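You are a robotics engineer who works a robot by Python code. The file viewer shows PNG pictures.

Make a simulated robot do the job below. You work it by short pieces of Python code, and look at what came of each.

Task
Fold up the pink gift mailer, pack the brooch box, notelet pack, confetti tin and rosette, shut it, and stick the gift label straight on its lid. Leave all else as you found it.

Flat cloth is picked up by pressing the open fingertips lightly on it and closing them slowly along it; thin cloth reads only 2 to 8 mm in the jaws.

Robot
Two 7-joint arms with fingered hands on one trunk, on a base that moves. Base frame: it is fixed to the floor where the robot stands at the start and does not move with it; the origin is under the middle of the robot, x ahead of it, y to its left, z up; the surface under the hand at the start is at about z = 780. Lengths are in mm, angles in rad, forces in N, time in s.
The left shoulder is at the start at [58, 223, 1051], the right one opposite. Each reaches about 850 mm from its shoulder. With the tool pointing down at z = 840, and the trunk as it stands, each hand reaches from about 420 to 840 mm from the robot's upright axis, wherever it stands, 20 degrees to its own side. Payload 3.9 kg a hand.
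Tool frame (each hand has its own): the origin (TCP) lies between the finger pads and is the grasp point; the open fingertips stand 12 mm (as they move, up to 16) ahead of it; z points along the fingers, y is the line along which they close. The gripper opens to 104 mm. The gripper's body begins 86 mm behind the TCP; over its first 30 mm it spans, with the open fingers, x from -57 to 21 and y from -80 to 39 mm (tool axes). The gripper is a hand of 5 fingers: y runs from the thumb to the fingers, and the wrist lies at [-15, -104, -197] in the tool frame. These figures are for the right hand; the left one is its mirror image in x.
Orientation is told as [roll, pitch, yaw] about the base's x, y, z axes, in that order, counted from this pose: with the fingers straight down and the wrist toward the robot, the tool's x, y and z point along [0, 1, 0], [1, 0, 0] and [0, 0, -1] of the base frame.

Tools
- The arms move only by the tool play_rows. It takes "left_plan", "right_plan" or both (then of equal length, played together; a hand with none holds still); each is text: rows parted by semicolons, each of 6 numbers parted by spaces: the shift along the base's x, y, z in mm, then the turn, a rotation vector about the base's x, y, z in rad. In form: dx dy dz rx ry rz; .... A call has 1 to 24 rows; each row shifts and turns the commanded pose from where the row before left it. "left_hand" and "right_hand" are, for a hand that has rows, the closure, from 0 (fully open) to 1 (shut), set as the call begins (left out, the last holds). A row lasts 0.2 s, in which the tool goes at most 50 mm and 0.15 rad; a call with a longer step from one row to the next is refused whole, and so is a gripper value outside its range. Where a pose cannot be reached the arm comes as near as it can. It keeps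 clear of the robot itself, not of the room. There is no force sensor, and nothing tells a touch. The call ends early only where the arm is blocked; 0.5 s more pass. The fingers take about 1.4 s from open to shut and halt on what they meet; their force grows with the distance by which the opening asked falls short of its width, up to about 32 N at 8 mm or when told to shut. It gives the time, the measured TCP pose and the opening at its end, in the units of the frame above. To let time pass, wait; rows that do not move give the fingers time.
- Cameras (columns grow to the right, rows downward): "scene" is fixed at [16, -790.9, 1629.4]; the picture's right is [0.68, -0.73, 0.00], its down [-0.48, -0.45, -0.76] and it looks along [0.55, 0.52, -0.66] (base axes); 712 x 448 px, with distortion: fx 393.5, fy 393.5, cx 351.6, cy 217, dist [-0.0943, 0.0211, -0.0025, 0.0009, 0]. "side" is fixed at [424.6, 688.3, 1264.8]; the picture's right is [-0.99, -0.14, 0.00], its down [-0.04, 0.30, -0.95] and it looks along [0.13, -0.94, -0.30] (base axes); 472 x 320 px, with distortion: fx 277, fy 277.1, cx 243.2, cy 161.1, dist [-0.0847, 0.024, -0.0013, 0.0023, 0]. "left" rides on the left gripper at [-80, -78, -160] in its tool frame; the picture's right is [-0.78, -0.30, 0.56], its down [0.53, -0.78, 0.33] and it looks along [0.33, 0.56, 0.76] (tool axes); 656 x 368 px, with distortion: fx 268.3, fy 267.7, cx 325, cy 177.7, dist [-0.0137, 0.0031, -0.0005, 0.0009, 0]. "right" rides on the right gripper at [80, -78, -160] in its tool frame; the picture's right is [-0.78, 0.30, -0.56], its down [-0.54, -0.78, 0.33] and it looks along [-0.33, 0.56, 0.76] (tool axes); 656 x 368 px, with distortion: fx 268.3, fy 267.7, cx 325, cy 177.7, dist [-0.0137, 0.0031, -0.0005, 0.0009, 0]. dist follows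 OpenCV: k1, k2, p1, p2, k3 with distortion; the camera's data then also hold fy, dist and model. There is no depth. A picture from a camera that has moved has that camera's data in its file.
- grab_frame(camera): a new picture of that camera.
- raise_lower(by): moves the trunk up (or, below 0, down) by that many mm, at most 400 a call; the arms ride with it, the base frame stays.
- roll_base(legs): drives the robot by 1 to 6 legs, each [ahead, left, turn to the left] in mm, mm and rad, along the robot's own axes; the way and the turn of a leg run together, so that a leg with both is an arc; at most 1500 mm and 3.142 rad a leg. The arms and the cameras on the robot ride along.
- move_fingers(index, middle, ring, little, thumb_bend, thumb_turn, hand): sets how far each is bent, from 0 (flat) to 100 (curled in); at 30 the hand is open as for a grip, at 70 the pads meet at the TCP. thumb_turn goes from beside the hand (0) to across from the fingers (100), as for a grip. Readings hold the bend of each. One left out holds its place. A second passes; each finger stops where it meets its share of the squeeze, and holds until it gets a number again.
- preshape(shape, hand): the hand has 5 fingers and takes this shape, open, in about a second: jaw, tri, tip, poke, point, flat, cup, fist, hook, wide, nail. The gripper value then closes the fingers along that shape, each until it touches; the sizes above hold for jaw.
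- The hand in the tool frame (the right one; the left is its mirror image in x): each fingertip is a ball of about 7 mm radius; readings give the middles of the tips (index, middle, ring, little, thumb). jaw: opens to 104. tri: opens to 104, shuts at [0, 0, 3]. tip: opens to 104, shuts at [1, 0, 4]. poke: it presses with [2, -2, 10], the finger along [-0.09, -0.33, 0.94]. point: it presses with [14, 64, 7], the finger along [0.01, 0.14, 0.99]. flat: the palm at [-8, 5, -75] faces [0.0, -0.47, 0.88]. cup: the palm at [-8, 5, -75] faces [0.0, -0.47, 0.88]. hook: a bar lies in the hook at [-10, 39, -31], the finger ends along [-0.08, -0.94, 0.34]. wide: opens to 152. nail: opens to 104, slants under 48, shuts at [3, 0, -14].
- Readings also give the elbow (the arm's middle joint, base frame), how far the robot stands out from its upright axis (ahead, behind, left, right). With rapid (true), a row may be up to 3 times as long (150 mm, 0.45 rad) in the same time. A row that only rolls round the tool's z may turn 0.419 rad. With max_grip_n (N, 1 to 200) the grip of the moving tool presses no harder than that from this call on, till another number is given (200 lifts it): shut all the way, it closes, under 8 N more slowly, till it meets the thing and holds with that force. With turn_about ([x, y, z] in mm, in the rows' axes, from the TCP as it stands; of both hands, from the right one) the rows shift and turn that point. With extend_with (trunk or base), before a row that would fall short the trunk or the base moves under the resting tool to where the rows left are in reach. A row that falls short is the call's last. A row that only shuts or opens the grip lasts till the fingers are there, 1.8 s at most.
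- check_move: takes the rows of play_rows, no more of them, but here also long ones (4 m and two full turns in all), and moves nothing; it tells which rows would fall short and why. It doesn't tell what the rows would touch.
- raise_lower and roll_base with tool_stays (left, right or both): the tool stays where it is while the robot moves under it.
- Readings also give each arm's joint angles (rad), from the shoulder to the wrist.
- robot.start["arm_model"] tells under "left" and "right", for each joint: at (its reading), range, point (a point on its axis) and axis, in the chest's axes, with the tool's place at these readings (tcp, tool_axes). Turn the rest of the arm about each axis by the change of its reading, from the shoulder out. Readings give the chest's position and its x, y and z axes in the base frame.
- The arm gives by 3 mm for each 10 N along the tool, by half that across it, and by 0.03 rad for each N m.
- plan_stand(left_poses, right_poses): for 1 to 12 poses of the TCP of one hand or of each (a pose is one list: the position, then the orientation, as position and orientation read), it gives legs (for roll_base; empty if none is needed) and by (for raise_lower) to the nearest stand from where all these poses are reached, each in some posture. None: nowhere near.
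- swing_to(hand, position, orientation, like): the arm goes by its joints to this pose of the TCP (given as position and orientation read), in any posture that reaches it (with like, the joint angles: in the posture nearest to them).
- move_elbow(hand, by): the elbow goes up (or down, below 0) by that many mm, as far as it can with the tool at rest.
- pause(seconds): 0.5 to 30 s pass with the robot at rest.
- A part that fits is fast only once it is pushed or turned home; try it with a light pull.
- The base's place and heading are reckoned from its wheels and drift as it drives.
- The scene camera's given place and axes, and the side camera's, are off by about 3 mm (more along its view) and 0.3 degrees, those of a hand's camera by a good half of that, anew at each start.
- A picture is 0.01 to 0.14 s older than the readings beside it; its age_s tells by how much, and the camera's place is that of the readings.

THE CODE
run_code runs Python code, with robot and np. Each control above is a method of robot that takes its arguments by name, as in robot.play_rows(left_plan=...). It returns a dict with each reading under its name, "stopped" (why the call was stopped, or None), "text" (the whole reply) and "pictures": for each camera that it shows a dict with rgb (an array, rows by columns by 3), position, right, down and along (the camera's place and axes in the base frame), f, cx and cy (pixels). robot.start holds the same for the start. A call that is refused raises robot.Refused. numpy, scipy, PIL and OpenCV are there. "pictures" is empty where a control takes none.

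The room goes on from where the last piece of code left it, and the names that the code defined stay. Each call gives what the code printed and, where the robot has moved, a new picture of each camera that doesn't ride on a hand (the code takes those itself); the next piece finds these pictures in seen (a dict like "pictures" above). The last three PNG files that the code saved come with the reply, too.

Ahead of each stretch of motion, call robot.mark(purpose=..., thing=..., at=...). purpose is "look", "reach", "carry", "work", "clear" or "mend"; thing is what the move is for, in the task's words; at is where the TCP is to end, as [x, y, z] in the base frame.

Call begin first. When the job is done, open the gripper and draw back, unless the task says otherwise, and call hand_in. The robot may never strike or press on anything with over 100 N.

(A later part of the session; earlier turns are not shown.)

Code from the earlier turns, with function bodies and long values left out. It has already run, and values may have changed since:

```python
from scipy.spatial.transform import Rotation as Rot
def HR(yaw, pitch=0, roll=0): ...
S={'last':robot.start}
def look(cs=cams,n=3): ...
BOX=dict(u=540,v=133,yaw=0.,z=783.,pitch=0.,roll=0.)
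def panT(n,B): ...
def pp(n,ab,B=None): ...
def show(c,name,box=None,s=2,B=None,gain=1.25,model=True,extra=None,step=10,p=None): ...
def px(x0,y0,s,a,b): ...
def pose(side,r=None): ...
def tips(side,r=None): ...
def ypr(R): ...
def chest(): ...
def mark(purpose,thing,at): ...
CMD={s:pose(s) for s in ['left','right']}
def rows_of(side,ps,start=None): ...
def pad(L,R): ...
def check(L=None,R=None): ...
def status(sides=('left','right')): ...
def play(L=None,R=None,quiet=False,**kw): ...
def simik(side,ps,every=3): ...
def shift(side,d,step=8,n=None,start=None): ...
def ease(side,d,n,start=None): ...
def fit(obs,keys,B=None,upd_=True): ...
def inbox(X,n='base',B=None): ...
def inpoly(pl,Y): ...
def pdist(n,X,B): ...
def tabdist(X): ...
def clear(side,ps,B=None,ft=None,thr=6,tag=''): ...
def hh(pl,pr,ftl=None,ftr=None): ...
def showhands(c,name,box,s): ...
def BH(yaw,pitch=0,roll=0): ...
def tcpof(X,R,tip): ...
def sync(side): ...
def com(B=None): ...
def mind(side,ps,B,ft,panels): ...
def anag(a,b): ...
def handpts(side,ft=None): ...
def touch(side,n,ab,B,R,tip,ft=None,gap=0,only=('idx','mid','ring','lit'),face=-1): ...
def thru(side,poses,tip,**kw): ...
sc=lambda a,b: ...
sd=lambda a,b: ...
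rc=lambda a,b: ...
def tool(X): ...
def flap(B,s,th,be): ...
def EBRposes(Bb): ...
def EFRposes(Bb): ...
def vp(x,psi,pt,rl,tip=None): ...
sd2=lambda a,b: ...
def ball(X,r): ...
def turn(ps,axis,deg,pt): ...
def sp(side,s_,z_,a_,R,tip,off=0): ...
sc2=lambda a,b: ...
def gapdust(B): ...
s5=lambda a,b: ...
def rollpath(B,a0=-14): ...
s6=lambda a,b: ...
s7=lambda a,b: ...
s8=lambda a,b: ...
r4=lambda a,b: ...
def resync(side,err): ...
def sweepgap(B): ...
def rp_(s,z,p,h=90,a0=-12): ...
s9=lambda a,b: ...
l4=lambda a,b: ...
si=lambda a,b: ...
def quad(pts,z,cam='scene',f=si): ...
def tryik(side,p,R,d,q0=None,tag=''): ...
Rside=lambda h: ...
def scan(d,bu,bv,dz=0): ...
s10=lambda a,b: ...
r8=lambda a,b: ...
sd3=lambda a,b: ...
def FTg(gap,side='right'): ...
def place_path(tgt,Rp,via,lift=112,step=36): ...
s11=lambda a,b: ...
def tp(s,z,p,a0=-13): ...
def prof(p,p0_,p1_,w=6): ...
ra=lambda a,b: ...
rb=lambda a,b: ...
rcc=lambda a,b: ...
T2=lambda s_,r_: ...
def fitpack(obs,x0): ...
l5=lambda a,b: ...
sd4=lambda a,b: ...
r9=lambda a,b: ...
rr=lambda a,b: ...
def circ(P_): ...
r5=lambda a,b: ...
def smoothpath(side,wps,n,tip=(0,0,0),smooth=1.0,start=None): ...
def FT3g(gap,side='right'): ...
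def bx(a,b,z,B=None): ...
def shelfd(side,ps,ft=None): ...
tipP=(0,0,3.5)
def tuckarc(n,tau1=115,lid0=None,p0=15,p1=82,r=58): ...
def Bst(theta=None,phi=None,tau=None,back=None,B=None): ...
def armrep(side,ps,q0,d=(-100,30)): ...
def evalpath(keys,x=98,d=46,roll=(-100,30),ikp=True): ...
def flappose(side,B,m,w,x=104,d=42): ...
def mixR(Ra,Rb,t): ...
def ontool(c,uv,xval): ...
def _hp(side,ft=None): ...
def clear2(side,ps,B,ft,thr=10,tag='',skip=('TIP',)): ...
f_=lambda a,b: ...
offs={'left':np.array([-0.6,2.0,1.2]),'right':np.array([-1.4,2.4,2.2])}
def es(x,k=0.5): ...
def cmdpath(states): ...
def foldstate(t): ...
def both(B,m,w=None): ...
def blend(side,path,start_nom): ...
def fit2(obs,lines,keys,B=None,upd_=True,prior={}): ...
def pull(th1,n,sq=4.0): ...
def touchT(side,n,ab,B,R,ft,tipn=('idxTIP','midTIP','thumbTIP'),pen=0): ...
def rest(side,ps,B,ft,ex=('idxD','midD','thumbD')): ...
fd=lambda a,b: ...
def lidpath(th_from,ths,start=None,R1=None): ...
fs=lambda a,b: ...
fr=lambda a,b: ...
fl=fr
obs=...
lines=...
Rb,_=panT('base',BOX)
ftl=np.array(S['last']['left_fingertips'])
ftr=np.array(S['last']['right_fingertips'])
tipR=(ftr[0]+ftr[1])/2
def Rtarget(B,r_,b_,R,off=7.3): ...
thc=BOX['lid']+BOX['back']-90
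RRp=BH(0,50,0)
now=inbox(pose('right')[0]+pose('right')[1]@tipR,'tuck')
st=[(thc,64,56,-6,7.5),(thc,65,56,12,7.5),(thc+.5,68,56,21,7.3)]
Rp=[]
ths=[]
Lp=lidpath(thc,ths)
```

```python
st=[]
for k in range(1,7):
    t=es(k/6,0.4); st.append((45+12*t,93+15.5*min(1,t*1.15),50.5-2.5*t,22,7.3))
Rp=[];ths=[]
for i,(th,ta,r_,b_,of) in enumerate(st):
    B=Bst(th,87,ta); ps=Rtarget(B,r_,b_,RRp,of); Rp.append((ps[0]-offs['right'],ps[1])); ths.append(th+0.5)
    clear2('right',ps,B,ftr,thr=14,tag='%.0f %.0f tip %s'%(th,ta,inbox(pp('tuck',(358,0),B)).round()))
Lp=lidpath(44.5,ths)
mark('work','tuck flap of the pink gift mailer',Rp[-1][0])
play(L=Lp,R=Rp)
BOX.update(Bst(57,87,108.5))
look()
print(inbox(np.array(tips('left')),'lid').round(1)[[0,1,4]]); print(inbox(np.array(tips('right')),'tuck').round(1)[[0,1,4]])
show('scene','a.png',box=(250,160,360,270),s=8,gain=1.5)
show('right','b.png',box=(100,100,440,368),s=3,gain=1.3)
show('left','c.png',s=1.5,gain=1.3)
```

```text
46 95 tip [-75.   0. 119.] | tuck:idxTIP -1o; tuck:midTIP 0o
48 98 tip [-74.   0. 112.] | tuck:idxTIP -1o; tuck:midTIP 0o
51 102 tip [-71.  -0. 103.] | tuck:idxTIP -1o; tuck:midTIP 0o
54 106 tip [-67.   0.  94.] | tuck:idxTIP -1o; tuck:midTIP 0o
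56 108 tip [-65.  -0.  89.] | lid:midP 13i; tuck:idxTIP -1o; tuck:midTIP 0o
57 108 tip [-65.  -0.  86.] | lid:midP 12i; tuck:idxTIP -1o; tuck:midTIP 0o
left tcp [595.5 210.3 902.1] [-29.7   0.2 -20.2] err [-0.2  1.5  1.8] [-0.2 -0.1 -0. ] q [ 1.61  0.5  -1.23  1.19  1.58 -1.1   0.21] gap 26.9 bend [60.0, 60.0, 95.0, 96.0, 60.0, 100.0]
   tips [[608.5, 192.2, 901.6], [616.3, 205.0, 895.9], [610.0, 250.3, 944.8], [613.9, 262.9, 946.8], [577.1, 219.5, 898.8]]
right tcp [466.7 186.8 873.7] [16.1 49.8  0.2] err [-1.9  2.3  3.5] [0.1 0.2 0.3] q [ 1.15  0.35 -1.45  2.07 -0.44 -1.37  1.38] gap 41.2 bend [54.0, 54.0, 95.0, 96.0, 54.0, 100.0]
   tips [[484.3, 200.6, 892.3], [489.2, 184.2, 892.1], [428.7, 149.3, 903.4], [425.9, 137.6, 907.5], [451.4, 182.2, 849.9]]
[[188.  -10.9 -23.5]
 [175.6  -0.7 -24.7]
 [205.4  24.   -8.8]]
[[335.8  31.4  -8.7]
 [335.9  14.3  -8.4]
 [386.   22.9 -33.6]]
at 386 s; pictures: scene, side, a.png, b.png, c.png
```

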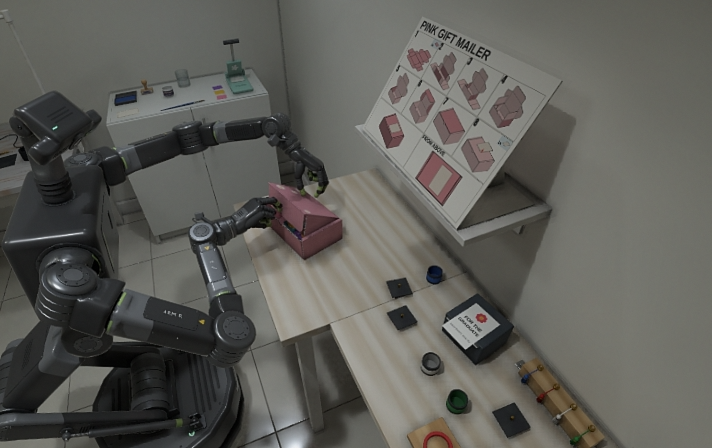

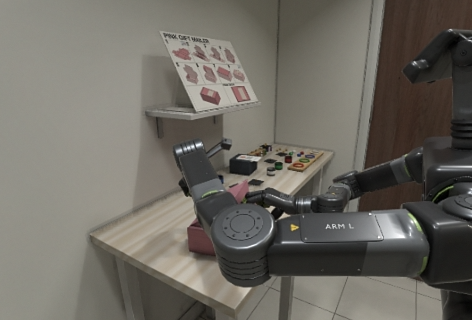

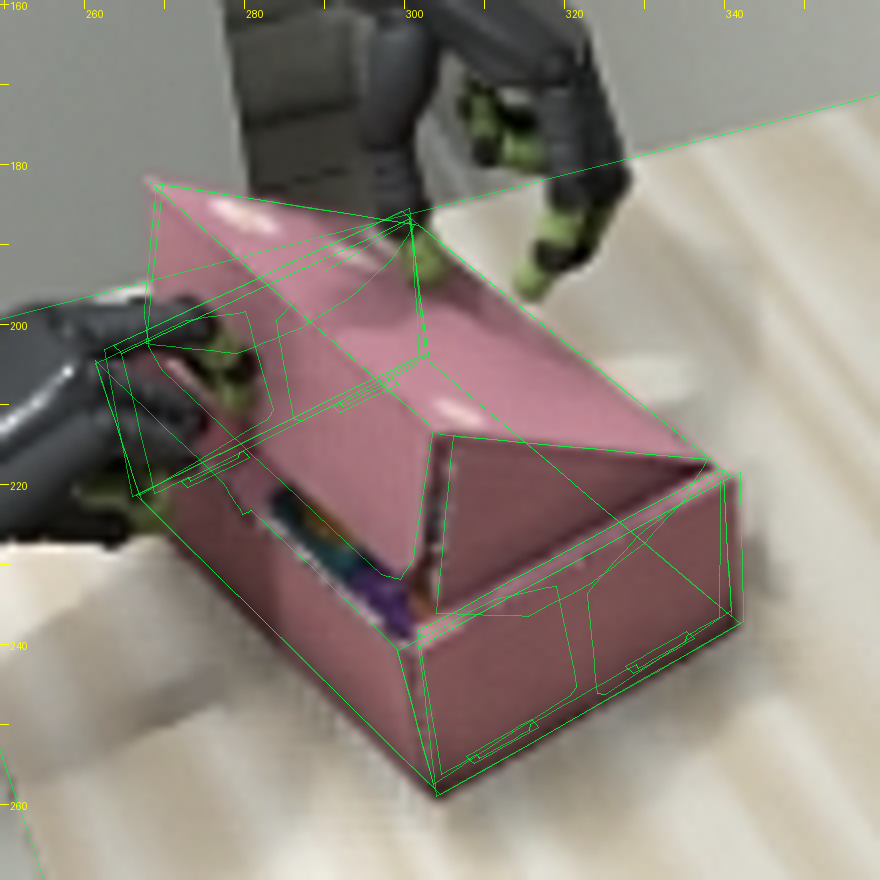

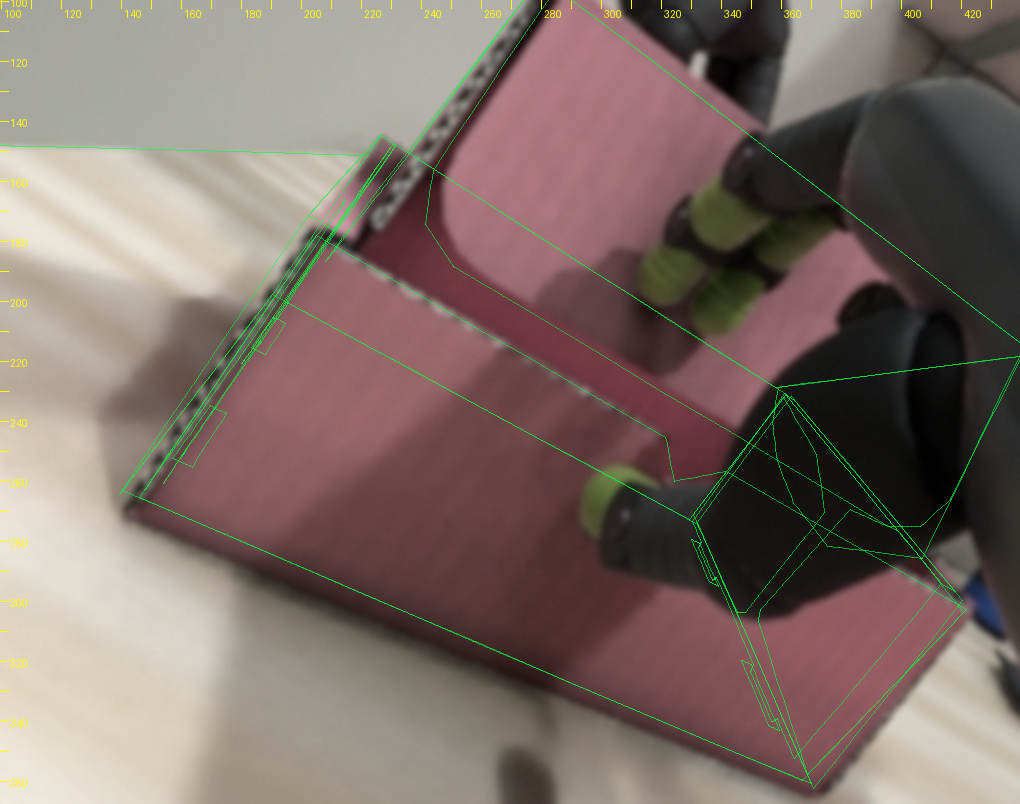

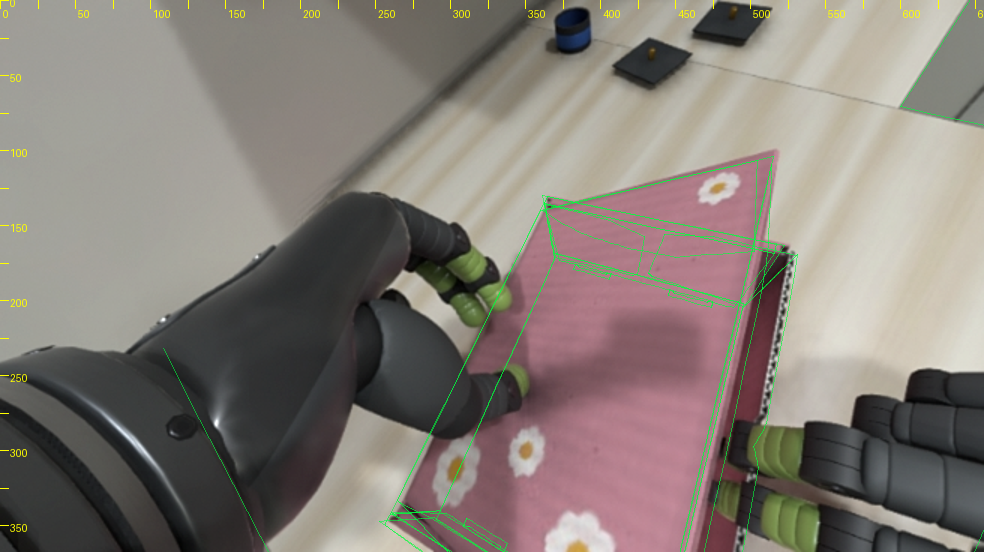

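```python
st=[(58.5,108,47.6,22,7.3),(61,107,47.2,22,7.3),(63.5,105.5,46.6,22,7.3),(65.5,103,46,22,7.3),(66.5,99,45,22,7.3),(67.5,95,43,22,9),(68,94,38,22,17),(68,94,32,22,30)]
Rp=[];ths=[]
for i,(th,ta,r_,b_,of) in enumerate(st):
    B=Bst(th,87,ta); ps=Rtarget(B,r_,b_,RRp,of); Rp.append((ps[0]-offs['right'],ps[1])); ths.append(th+1.0)
    clear2('right',ps,B,ftr,thr=14,tag='%.0f %.0f tip %s R %s'%(th,ta,inbox(pp('tuck',(358,0),B)).round(),inbox(ps[0]).round()))
Lp=lidpath(57.5,ths)
```

```text
58 108 tip [-66.   0.  82.] R [-89.  23.  87.] | lid:midP 11i; tuck:idxTIP -1o; tuck:midTIP 0o
61 107 tip [-67.   0.  77.] R [-91.  23.  81.] | lid:midP 10i; tuck:idxTIP -1o; tuck:midTIP 0o
64 106 tip [-69.  -0.  71.] R [-93.  23.  76.] | front:idxTIP 11i; front:midTIP 12i; lid:midP 9i; tuck:idxTIP -1o; tuck:midTIP 0o
66 103 tip [-71.   0.  67.] R [-95.  23.  73.] | front:idxTIP 7i; front:midTIP 8i; lid:midP 9i; tuck:idxTIP -1o; tuck:midTIP 0o
66 99 tip [-76.   0.  65.] R [-98.  23.  72.] | front:idxTIP 6i; front:midTIP 6i; lid:midP 11i; tuck:idxTIP -1o; tuck:midTIP 0o
68 95 tip [-80.  -0.  64.] R [-102.   23.   74.] | front:idxTIP 7i; front:midTIP 8o; tuck:idxTIP 1o; tuck:midTIP 2o
68 94 tip [-82.   0.  63.] R [-109.   23.   80.] | tuck:idxTIP 9o; tuck:midTIP 10o
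68 94 tip [-82.   0.  63.] R [-119.   23.   90.] |
at 386 s; pictures: none, as the robot has not moved
```

```python
mark('work','tuck flap of the pink gift mailer',Rp[-1][0])
play(L=Lp,R=Rp)
BOX.update(Bst(68,87,97))
look()
print(inbox(np.array(tips('left')),'lid').round(1)[[0,1,4]])
show('scene','a.png',box=(250,160,360,270),s=8,gain=1.5)
show('right','b.png',box=(100,100,440,368),s=3,gain=1.3)
show('left','c.png',s=1.5,gain=1.3)
```

```text
left tcp [590.4 209.5 895.8] [-29.7   0.1 -20.3] err [0.9 2.5 5. ] [-0.3  0.  -0. ] q [ 1.61  0.52 -1.25  1.23  1.59 -1.07  0.23] gap 27.3 bend [60.0, 60.0, 95.0, 96.0, 59.0, 100.0]
   tips [[603.4, 191.4, 895.3], [611.2, 204.3, 889.5], [605.0, 249.6, 938.4], [608.9, 262.2, 940.4], [570.7, 219.0, 893.2]]
right tcp [437.1 177.  872.8] [16.  49.8  0.1] err [-1.1  1.2  2.7] [-0.   0.2  0. ] q [ 1.12  0.37 -1.48  2.17 -0.48 -1.45  1.36] gap 41.9 bend [53.0, 54.0, 95.0, 96.0, 54.0, 100.0]
   tips [[455.0, 190.9, 890.9], [459.6, 174.3, 891.2], [398.9, 139.7, 902.6], [396.1, 128.0, 906.7], [421.8, 172.4, 849.0]]
[[185.2 -10.2 -22.8]
 [172.8  -0.  -21.6]
 [206.5  25.4 -11.9]]
at 388 s; pictures: scene, side, a.png, b.png, c.png
```

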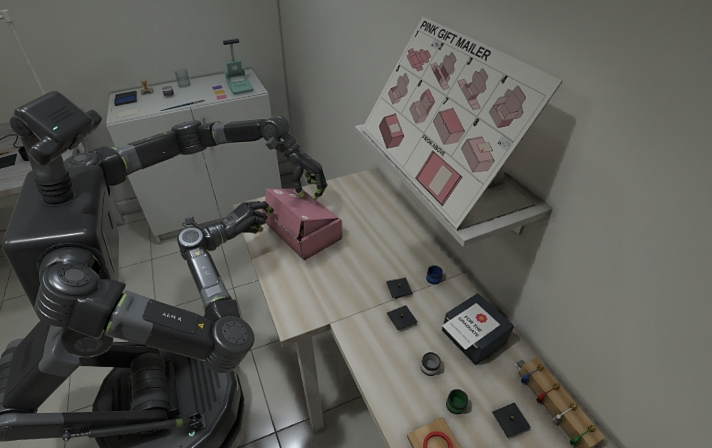

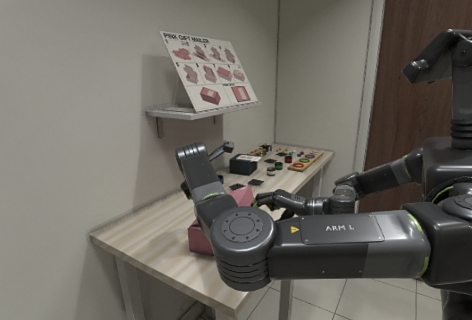

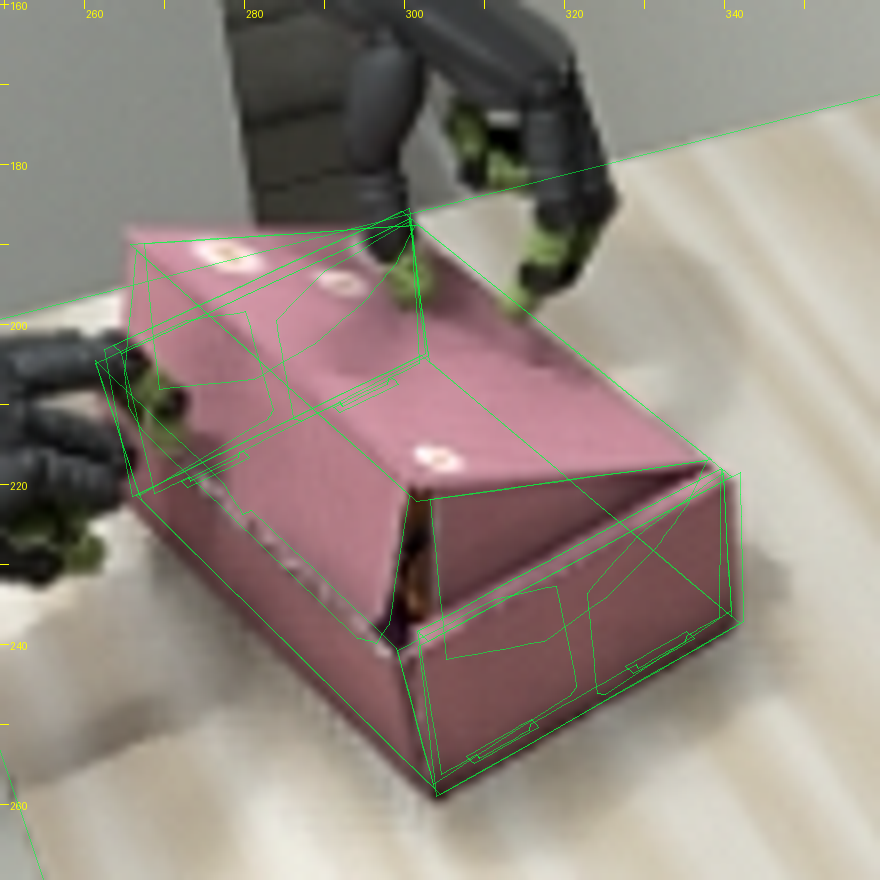

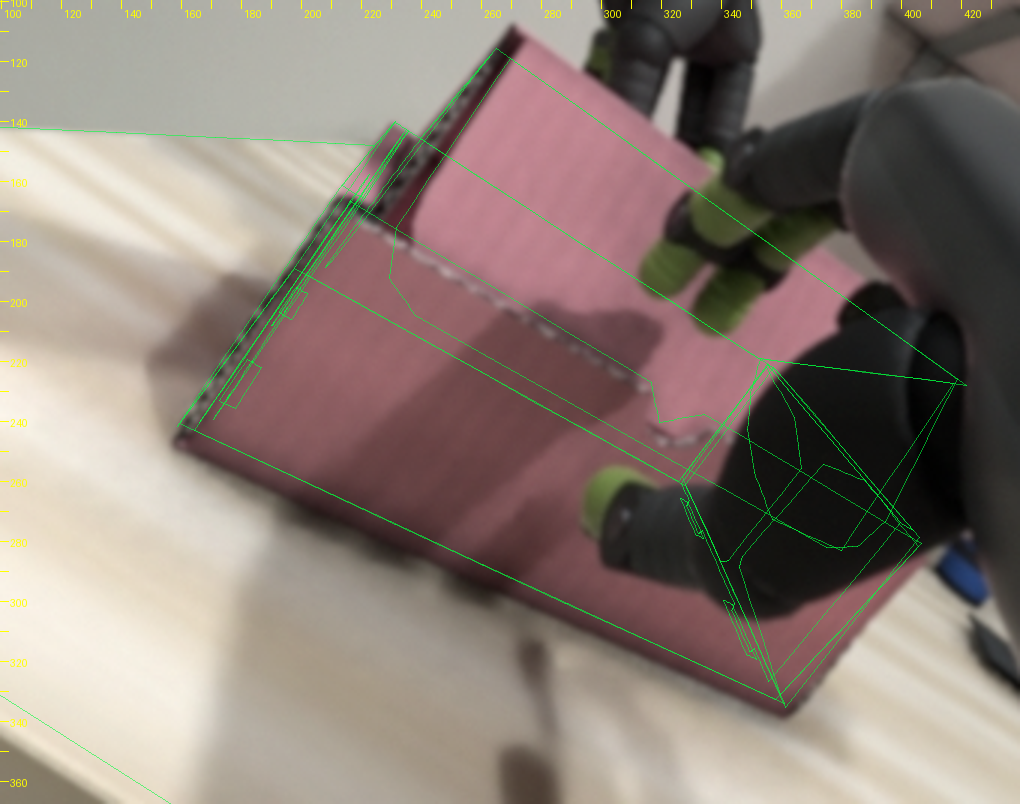

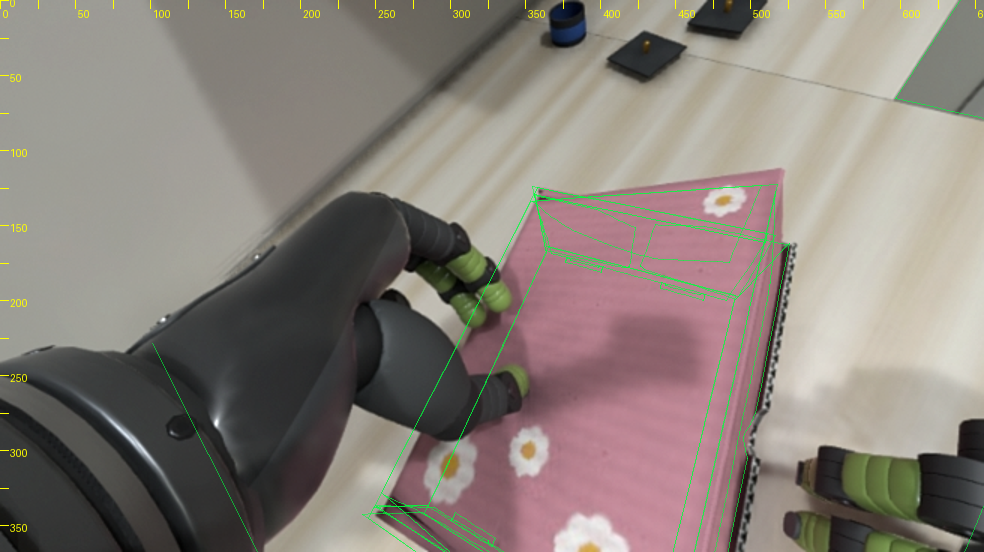

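```python
ths=[69+(93-69)*es(k/9,0.6) for k in range(1,10)]
RLf=HR(-29.6,10,-10)
Lp=lidpath(69,ths,R1=RLf)
for th,ps in zip(ths,Lp):
    B=Bst(th-3,87,95); X=ftl@ps[1].T+ps[0]+[0,0,4]; print(round(th),inbox(X,'lid',B)[[0,1,4]].round().tolist(),inbox(X[4]).round(1))
mark('work','lid of the pink gift mailer',Lp[-1][0])
play(L=Lp)
BOX.update(Bst(89,87,95))
look()
print(inbox(np.array(tips('left'))).round(1)[[0,1,4]])
show('scene','a.png',box=(250,160,360,270),s=8,gain=1.5)
show('right','b.png',box=(100,100,440,368),s=3,gain=1.3)
show('left','c.png',s=1.5,gain=1.3)
```

```text
70 [[187.0, -12.0, -20.0], [174.0, -2.0, -19.0], [208.0, 24.0, -8.0]] [ 18.1  23.8 107.6]
72 [[187.0, -12.0, -20.0], [174.0, -2.0, -19.0], [207.0, 24.0, -8.0]] [ 17.3  23.8 105.9]
75 [[186.0, -12.0, -20.0], [174.0, -2.0, -19.0], [207.0, 24.0, -8.0]] [ 16.1  23.8 103.3]
79 [[185.0, -12.0, -19.0], [173.0, -2.0, -17.0], [207.0, 24.0, -8.0]] [14.8 23.8 99.6]
83 [[184.0, -12.0, -18.0], [172.0, -2.0, -16.0], [207.0, 24.0, -8.0]] [13.6 23.8 95.6]
87 [[184.0, -12.0, -17.0], [172.0, -2.0, -15.0], [206.0, 24.0, -8.0]] [12.8 23.8 91.8]
90 [[183.0, -12.0, -17.0], [171.0, -2.0, -14.0], [206.0, 24.0, -8.0]] [12.3 23.8 88.9]
92 [[183.0, -12.0, -17.0], [171.0, -2.0, -14.0], [206.0, 24.0, -8.0]] [12.1 23.8 87.1]
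93 [[183.0, -12.0, -17.0], [171.0, -2.0, -14.0], [206.0, 24.0, -8.0]] [12.  23.8 85.9]
left tcp [579.6 206.7 877.8] [-29.8   9.8 -10.1] err [-2.5  1.5  5.8] [ 0.   0.2 -0.2] q [ 1.56  0.62 -1.31  1.5   1.29 -0.89  0.4 ] gap 28.2 bend [60.0, 60.0, 95.0, 96.0, 59.0, 100.0]
   tips [[592.8, 188.8, 879.1], [601.4, 202.0, 876.2], [583.1, 243.8, 925.3], [586.2, 256.2, 929.0], [560.9, 216.3, 871.4]]
right tcp [437.9 178.7 871.9] [16.1 49.8  0.1] err [-0.3  2.9  1.8] [-0.   0.2  0.1] q [ 1.12  0.37 -1.48  2.17 -0.48 -1.45  1.36] gap 41.9 bend [54.0, 54.0, 95.0, 96.0, 54.0, 100.0]
   tips [[455.7, 192.7, 890.0], [460.4, 176.1, 890.3], [399.8, 141.4, 901.7], [397.0, 129.6, 905.8], [422.6, 174.1, 848.1]]
[[33.1 -9.8 96.1]
 [45.   0.5 93.2]
 [10.  25.4 88.4]]
at 390 s; pictures: scene, side, a.png, b.png, c.png
```

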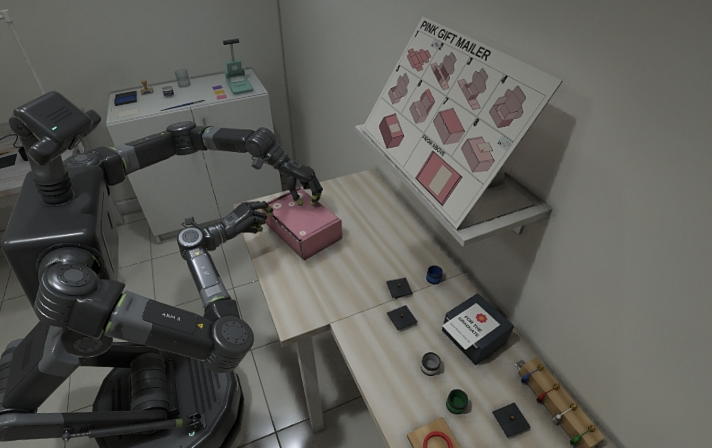

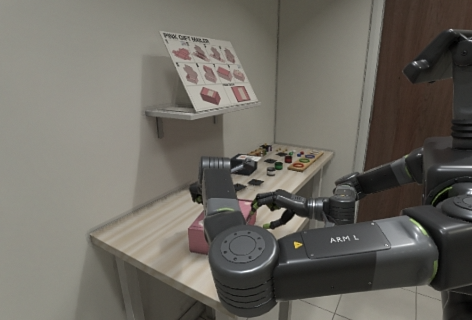

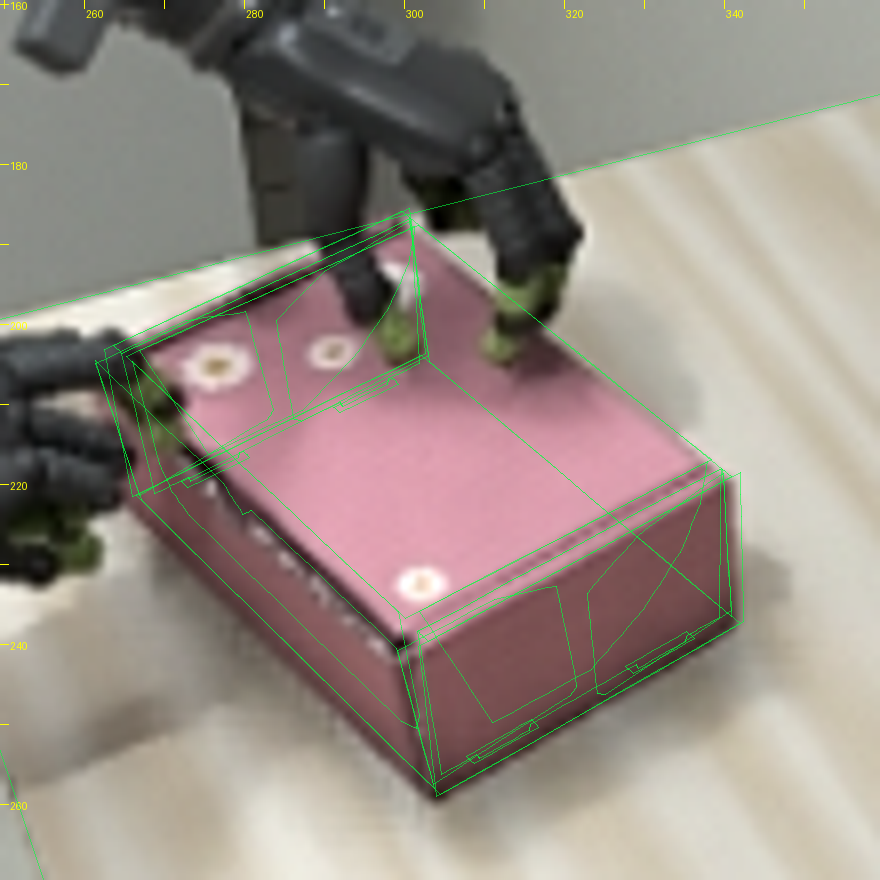

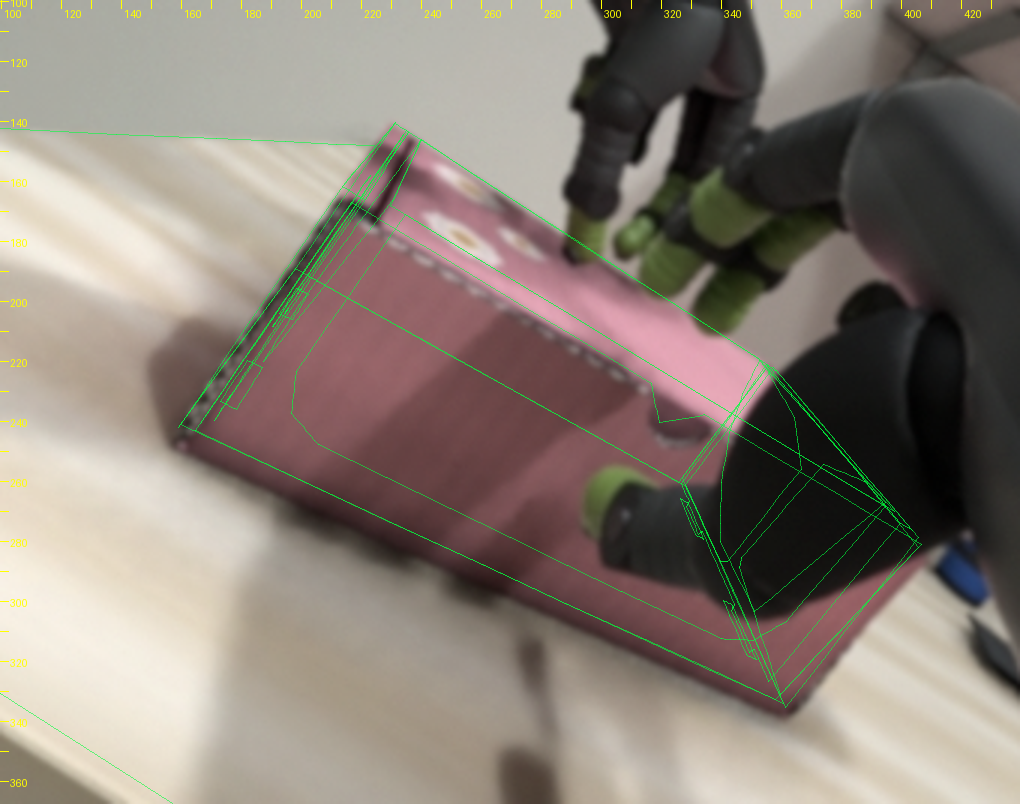

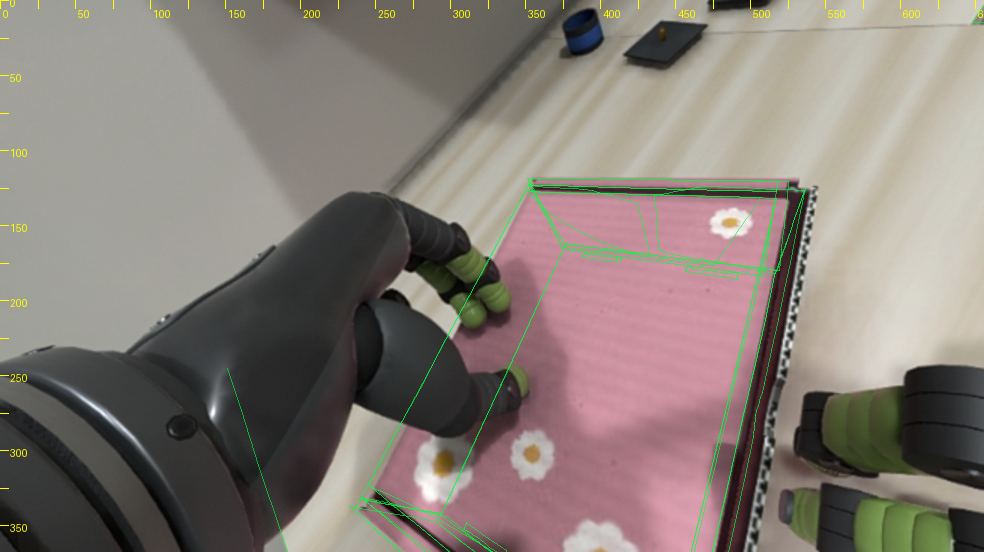

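```python
look(n=6)
show('left','a.png',box=(330,100,580,260),s=4,gain=1.2,model=False)
show('right','b.png',box=(140,120,380,280),s=4,gain=1.4,model=False)
show('scene','c.png',box=(255,180,350,265),s=10,gain=1.5,model=False)
```

```text
at 390 s; pictures: a.png, b.png, c.png
```

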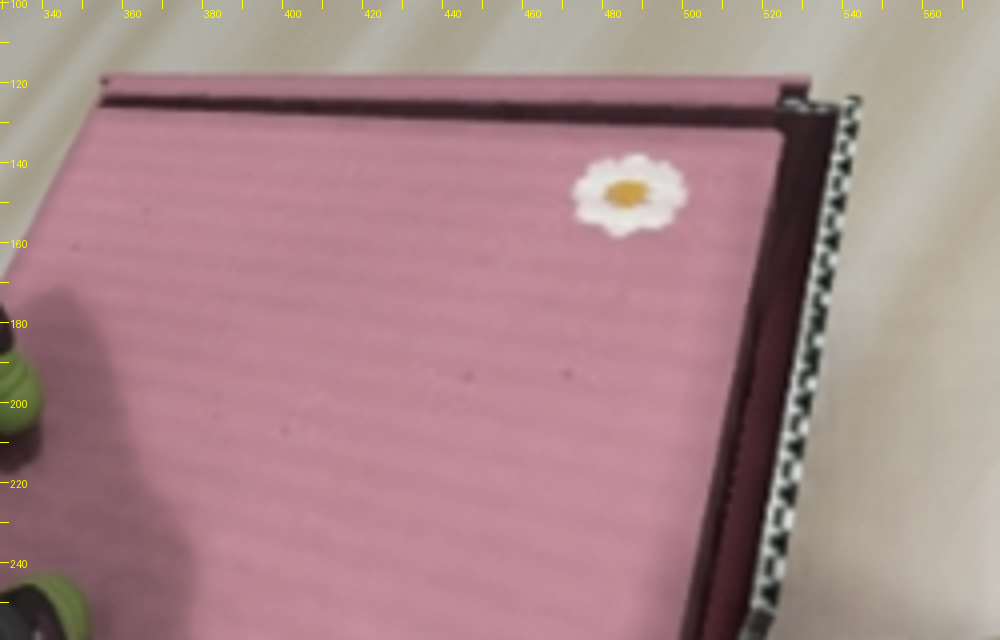

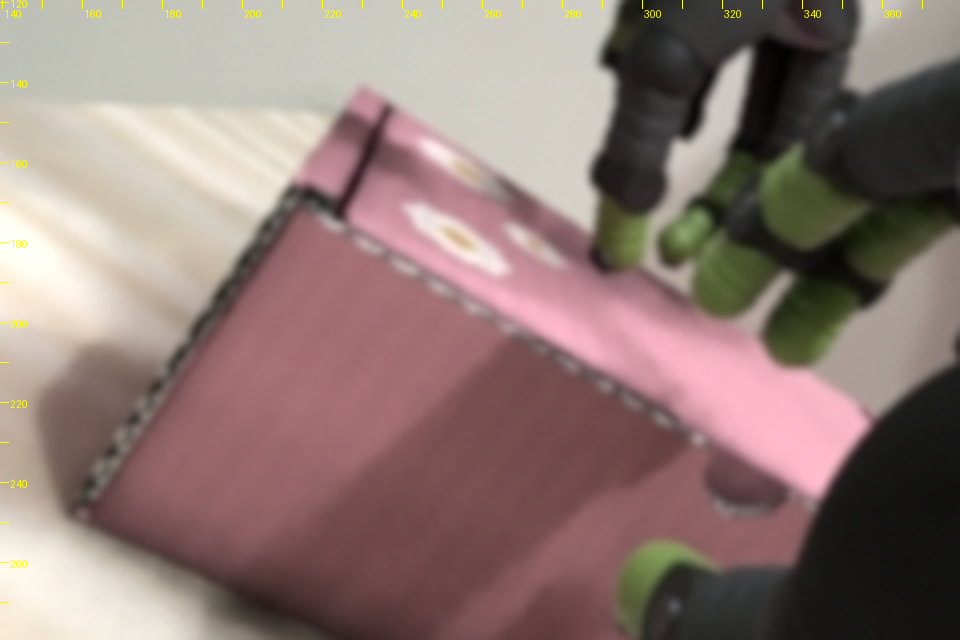

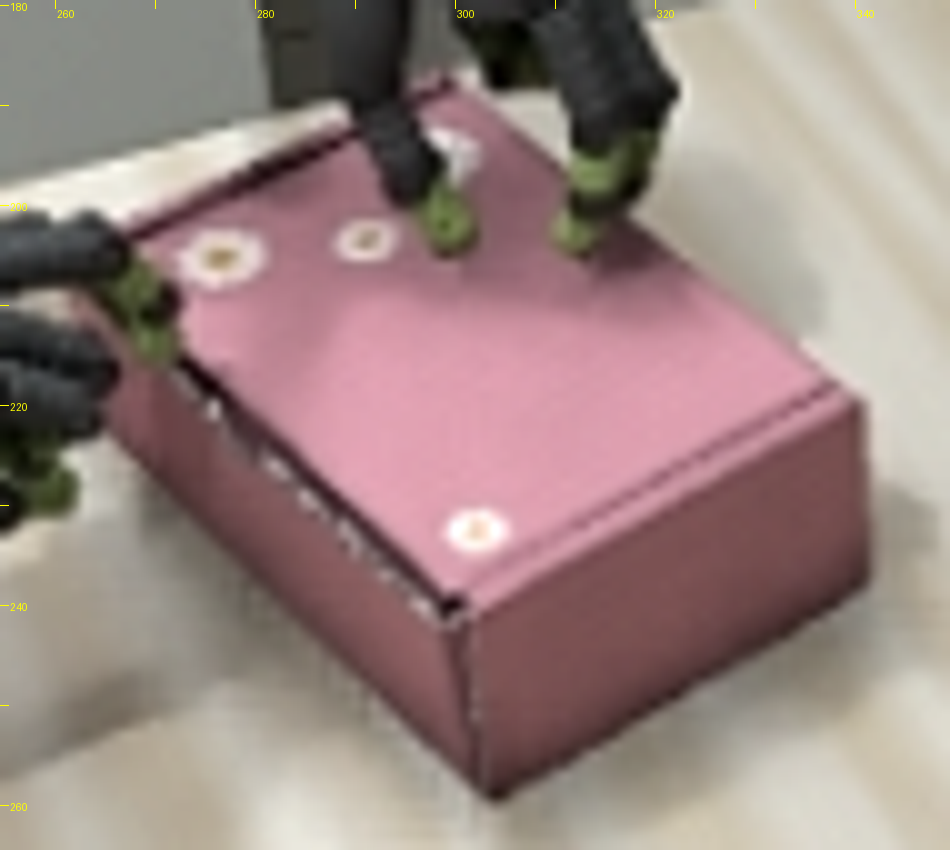

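```python
fl=lambda a,b: px(330,100,4,a,b); fr=lambda a,b: px(140,120,4,a,b); fs=lambda a,b: px(255,180,10,a,b)
obs=[('left',fl(785,130),'lid',(289,-98,-1.3)),('left',fl(100,106),'lid',(148,-98,-1.3)),('left',fl(103,75),'outR',(73,-188.3,-1.3)),('left',fl(810,77),'outR',(-73,-188.3,-1.3)),('left',fl(852,100),'front',(-149.5,-105.5)),
 ('right',fr(395,104),'lid',(148,98,-1.3)),('right',fr(362,86),'outL',(73,188.3,-1.3)),('right',fr(75,516),'base',(-73,110.8,-1)),('right',fr(305,203),'front',(-149.5,105.5)),
 ('scene',fs(497,800),'base',(-73,-110.8,-1)),('scene',fs(868,578),'base',(73,-110.8,-1)),('scene',fs(860,398),'outR',(73,-188.3,-1.3)),('scene',fs(447,592),'lid',(289,-98,-1.3)),('scene',fs(455,88),'lid',(148,98,-1.3))]
lines=[('right',fr(348,210),'lid',(149,98,-1.3),(289,98,-1.3)),('right',fr(730,452),'lid',(289,-98,-1.3),(289,98,-1.3)),('left',fl(683,630),'lid',(289,-98,-1.3),(289,98,-1.3)),('left',fl(758,610),'front',(-149.5,-105),(-149.5,105))]
fit2(obs,lines,['u','v','yaw','back','lid','front'])
print('theta',BOX['lid']+BOX['back']-90,'front crease',inbox(pp('lid',(288,0))),'hinge',inbox(pp('lid',(149,0))))
print(inbox(np.array(tips('left')),'lid').round(1)[[0,1,4]])
```

```text
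{'u': 553.7, 'v': 187.6, 'yaw': 16.7, 'back': 91.8, 'lid': 89.4, 'front': 84.3} res [0.2, 1.5, -2.9, 0.3, -1.2, -1.4, 0.4, -1.9, -0.3, -0.7, 0.8, -0.4, 0.2, -1.9, -3.0, -2.0, 1.2, -0.9, -0.6, 0.9, 0.4, 0.8, 0.7, -0.5, 0.1, 0.3, 0.3, -0.6, 0.4, -1.1, 0.5, 0.5]
theta 91.19999999999999 front crease [-7.01101310e+01 -1.53273484e-14  7.47506634e+01] hinge [6.88593840e+01 7.23304243e-15 7.76616597e+01]
[[ 1.797e+02 -1.010e+01 -1.910e+01]
 [ 1.677e+02  1.000e-01 -1.600e+01]
 [ 2.025e+02  2.540e+01 -1.180e+01]]
at 390 s; pictures: none, as the robot has not moved
```

```python
Rb,_=panT('base',BOX); adir,bdir=Rb[:,0],Rb[:,1]
LC=np.array([[723,-335],[836,-315],[849,-389],[736,-409]],float); ZL=857.5
lab=[np.c_[np.vstack([LC,LC[:1]]),np.full(5,ZL)]]
show('scene','a.png',box=(410,280,530,400),s=7.5,model=False,extra=lab,gain=1.1)
ch0=chest(); qR=np.array(S['last']['right_joint angles']); qL=np.array(S['last']['left_joint angles'])
la=(LC[1]-LC[0])/np.linalg.norm(LC[1]-LC[0]); lb=np.array([-la[1],la[0]]); la3=np.r_[la,0]; lb3=np.r_[lb,0]
Xp=np.r_[LC[0]+la*12-lb*24,ZL]; print(Xp)
for d in [(0,0),(40,0),(0,-70),(40,-70),(70,-70)]:
    for rel in (0,-12,-25):
        q1,t1=armrep('right',tcpof(Xp,HR(10+rel,62),tipP),qR,d)
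        q2,t2=armrep('right',tcpof(bx(-46,-7,101),BH(rel,70),tipP),qR,d)
        print(d,rel,'pick',t1,'\n          place',t2)
```

```text
[ 738.99912671 -356.54130786  857.5       ]
(0, 0) 0 pick [ 1.33  0.57 -0.8   0.14 -0.03  0.75  0.99] e2/0.03 el[ 268. -256.  953.] wr[ 516. -404.  863.] 
          place [ 1.14  0.43 -1.56  1.88 -0.92 -1.22  1.75] e0/0.00 el[ 256. -209.  883.] wr[301.  89. 855.]
(0, 0) -12 pick [ 1.05  0.6  -0.37  0.65 -0.16  0.32  0.83] e0/0.00 el[ 226. -271.  894.] wr[ 512. -364.  860.] 
          place [ 1.12  0.29 -1.56  1.82 -0.91 -1.47  1.62] e0/0.00 el[ 263. -167.  871.] wr[289. 134. 855.]
(0, 0) -25 pick [ 1.35  0.78 -1.51  0.83 -1.04 -0.59  2.58] e0/0.00 el[ 231. -308.  962.] wr[ 517. -312.  860.] 
          place [ 1.12  0.14 -1.56  1.7  -0.91 -1.7   1.53] e0/0.00 el[ 268. -117.  865.] wr[288. 185. 855.]
(40, 0) 0 pick [ 1.03  0.78 -0.62  0.7  -0.05  0.53  1.02] e0/0.00 el[ 236. -314.  909.] wr[ 519. -410.  860.] 
          place [ 1.11  0.44 -1.59  2.   -0.95 -1.31  1.68] e0/0.00 el[ 288. -213.  874.] wr[301.  89. 855.]
(40, 0) -12 pick [ 0.83  0.66 -0.23  0.96 -0.32  0.2   1.  ] e0/0.00 el[ 218. -291.  861.] wr[ 512. -364.  860.] 
          place [ 1.09  0.29 -1.59  1.93 -0.95 -1.55  1.55] e0/0.00 el[ 295. -169.  860.] wr[289. 134. 855.]
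(40, 0) -25 pick [ 1.13  0.9  -1.16  1.1  -1.03 -0.57  2.33] e0/0.00 el[ 225. -338.  936.] wr[ 517. -312.  860.] 
          place [ 1.08  0.14 -1.59  1.81 -0.97 -1.79  1.46] e0/0.00 el[ 300. -118.  854.] wr[288. 185. 855.]
(0, -70) 0 pick [ 1.33  0.81 -1.44  0.9  -1.57 -0.43  3.  ] e4/0.14 el[ 223. -386.  961.] wr[ 511. -379.  868.] 
          place [ 1.16  0.21 -1.58  1.73 -0.9  -1.27  1.71] e0/0.00 el[ 273. -212.  877.] wr[301.  89. 855.]
(0, -70) -12 pick [ 1.42  0.79 -1.68  0.92 -1.23 -0.58  2.85] e0/0.00 el[ 233. -381.  977.] wr[ 512. -363.  860.] 
          place [ 1.15  0.08 -1.58  1.64 -0.89 -1.5   1.61] e0/0.00 el[ 273. -168.  871.] wr[289. 134. 855.]
(0, -70) -25 pick [ 1.28  0.74 -1.38  1.01 -0.87 -0.68  2.26] e0/0.00 el[ 232. -370.  946.] wr[ 517. -312.  860.] 
          place [ 1.14 -0.08 -1.58  1.48 -0.89 -1.71  1.55] e0/0.00 el[ 270. -117.  871.] wr[288. 185. 855.]
(40, -70) 0 pick [ 0.87  0.71 -0.43  1.   -0.21  0.3   1.04] e0/0.00 el[ 219. -371.  872.] wr[ 519. -410.  860.] 
          place [ 1.12  0.22 -1.61  1.84 -0.93 -1.36  1.64] e0/0.00 el[ 306. -214.  867.] wr[301.  89. 855.]
(40, -70) -12 pick [ 1.14  0.91 -1.2   1.17 -1.26 -0.48  2.57] e0/0.00 el[ 224. -410.  939.] wr[ 512. -363.  860.] 
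          place [ 1.11  0.08 -1.61  1.75 -0.93 -1.59  1.54] e0/0.00 el[ 306. -168.  860.] wr[289. 134. 855.]
(40, -70) -25 pick [ 1.15  0.86 -1.23  1.25 -0.84 -0.73  2.12] e0/0.00 el[ 236. -399.  934.] wr[ 517. -312.  860.] 
          place [ 1.1  -0.08 -1.61  1.59 -0.94 -1.8   1.48] e0/0.00 el[ 302. -117.  860.] wr[288. 185. 855.]
(70, -70) 0 pick [ 0.73  0.76 -0.34  1.17 -0.26  0.24  1.1 ] e0/0.00 el[ 217. -384.  860.] wr[ 519. -411.  860.] 
          place [ 1.1   0.21 -1.64  1.92 -0.95 -1.43  1.59] e0/0.00 el[ 330. -213.  859.] wr[301.  89. 855.]
(70, -70) -12 pick [ 1.04  0.99 -1.12  1.32 -1.19 -0.51  2.46] e0/0.00 el[ 226. -427.  937.] wr[ 512. -363.  860.] 
          place [ 1.08  0.07 -1.64  1.82 -0.97 -1.65  1.49] e0/0.00 el[ 329. -166.  851.] wr[289. 134. 855.]
(70, -70) -25 pick [ 1.07  0.94 -1.17  1.4  -0.82 -0.78  2.06] e0/0.00 el[ 241. -416.  932.] wr[ 517. -312.  860.] 
          place [ 1.07 -0.08 -1.64  1.66 -0.99 -1.86  1.43] e0/0.00 el[ 326. -115.  852.] wr[288. 185. 855.]
at 390 s; pictures: a.png
```

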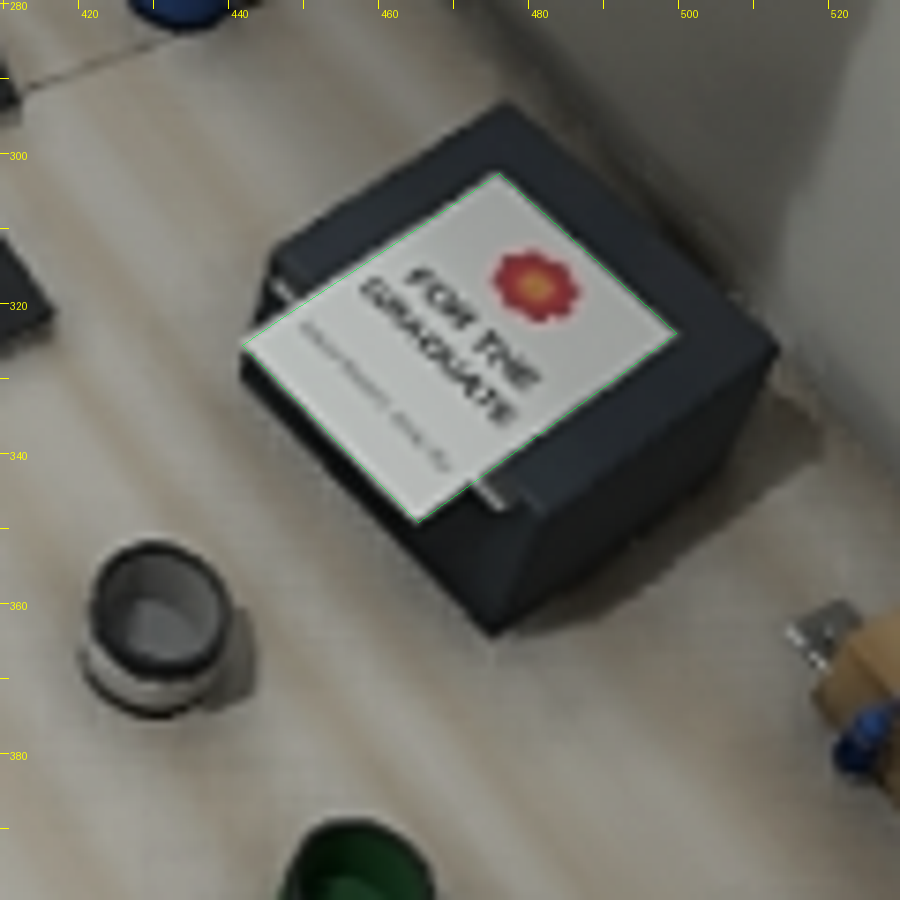

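```python
def labR(yaw,beta,rel=-22):
    return Rot.from_euler('ZY',[yaw,beta],degrees=True).as_matrix()@HR(rel,90)
LY=np.degrees(np.arctan2(la[1],la[0])); print(LY)
Rpk=labR(LY,26)
Xp=np.r_[LC[0]+la*12-lb*26,ZL+3]
pk=tcpof(Xp,Rpk,tipP); prepk=(pk[0]-la3*42+[0,0,0],Rpk)
def cupd(side,ps,ft):
    H,r,nm=handpts(side,ft); X=H@ps[1].T+ps[0]; out=[]
    for name,c,rr,zt in (('grey',(669,-383.5),22,818),('cap1',(720,-146),45,805),('cap2',(679,-236),45,805)):
        d=np.hypot(np.maximum(np.linalg.norm(X[:,:2]-c,axis=1)-rr,0),np.maximum(X[:,2]-zt,0))-r; i=d.argmin()
        if d[i]<40: out.append('%s:%s %.0f'%(name,nm[i],d[i]))
    d=tabdist(X)-r; i=d.argmin()
    if d[i]<40: out.append('table:%s %.0f'%(nm[i],d[i]))
    return '; '.join(out)
ft26=FT3g(26)
pR,RR=pose('right'); RR=CMD['right'][1]
wr=[(pR+[-8,-60,12],mixR(RR,Rpk,0.15)),(np.array([470,-30,895.]),mixR(RR,Rpk,0.5)),(np.array([590,-260,895.]),mixR(RR,Rpk,0.9)),(np.array([665,-358,875.]),Rpk),prepk]
goR=smoothpath('right',wr,20,smooth=1.5,start=(pR,RR))
for i,ps in enumerate(goR+[pk]): clear2('right',ps,BOX,ft26,thr=30,tag='R%d %s %s'%(i,ps[0].round(),cupd('right',ps,ft26)))
simik('right',goR+[pk],every=2)
rw=np.array(rows_of('right',goR)); print(np.linalg.norm(rw[:,:3],axis=1).max())
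print('tips at pick',(ft26@Rpk.T+pk[0]).round()[[0,1,4]])
t=check(R=goR+[pk])
```

```text
10.036902453963503
R0 [436. 167. 874.]  | front:idxTIP 27o; front:midTIP 28o
R1 [434. 151. 877.]  | 
R2 [434. 134. 880.]  | 
R3 [435. 111. 883.]  | 
R4 [440.  84. 886.]  | 
R5 [448.  51. 889.]  | 
R6 [459.  13. 892.]  | 
R7 [473. -31. 894.]  | 
R8 [493. -74. 895.]  | 
R9 [ 516. -119.  895.]  | 
R10 [ 540. -165.  895.]  | 
R11 [ 562. -207.  895.]  | 
R12 [ 585. -247.  894.]  | 
R13 [ 606. -280.  890.]  | 
R14 [ 626. -307.  885.]  | 
R15 [ 643. -329.  881.]  | 
R16 [ 660. -344.  875.] grey:thumbTIP 34 | 
R17 [ 671. -356.  872.] grey:thumbD 26 | TABLE:cam 44
R18 [ 684. -363.  867.] grey:thumbD 18; table:wrist 33 | TABLE:wrist 33
R19 [ 695. -365.  862.] grey:thumbD 12; table:wrist 24 | TABLE:wrist 24
R20 [ 736. -358.  862.] grey:thumbB 19; table:wrist 17 | TABLE:wrist 17
0 [ 1.11  0.41 -1.48  2.19 -0.5  -1.45  1.37] 0.0 elbow [ 253. -203.  874.] wrist [229.  95. 920.]
2 [ 1.11  0.49 -1.47  2.26 -0.52 -1.47  1.37] 0.0 elbow [ 243. -229.  880.] wrist [224.  70. 922.]
4 [ 1.1   0.63 -1.46  2.32 -0.55 -1.45  1.39] 0.0 elbow [ 225. -270.  892.] wrist [225.  32. 922.]
6 [ 1.1   0.84 -1.44  2.34 -0.58 -1.36  1.46] 0.0 elbow [ 192. -323.  918.] wrist [239. -23. 918.]
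8 [ 1.11  1.05 -1.41  2.26 -0.63 -1.19  1.61] 0.0 elbow [ 149. -367.  951.] wrist [271. -93. 911.]
10 [ 1.12  1.18 -1.37  2.06 -0.7  -1.    1.8 ] 0.0 elbow [ 121. -388.  974.] wrist [ 317. -168.  901.]
12 [ 1.13  1.2  -1.35  1.81 -0.82 -0.85  1.99] 0.0 elbow [ 116. -391.  980.] wrist [ 361. -237.  891.]
14 [ 1.15  1.15 -1.33  1.53 -0.98 -0.72  2.19] 0.0 elbow [ 131. -383.  973.] wrist [ 403. -291.  878.]
16 [ 1.17  1.06 -1.33  1.29 -1.15 -0.64  2.38] 0.0 elbow [ 154. -369.  963.] wrist [ 437. -323.  865.]
18 [ 1.2   0.98 -1.35  1.09 -1.29 -0.6   2.55] 0.0 elbow [ 176. -353.  957.] wrist [ 462. -341.  855.]
20 [ 1.3   0.76 -1.43  0.73 -1.48 -0.56  2.8 ] 0.0 elbow [ 230. -305.  952.] wrist [ 514. -336.  851.]
51.9975082498453
tips at pick [[ 750. -349.  877.]
 [ 747. -365.  880.]
 [ 730. -360.  842.]]
every row is in reach
right fingertips at the last pose, as now bent (base frame): [[566.0, -610.0, 887.0], [557.0, -625.0, 889.0], [490.0, -602.0, 885.0], [479.0, -608.0, 889.0], [536.0, -611.0, 837.0]]
at 390 s; pictures: scene, side
```

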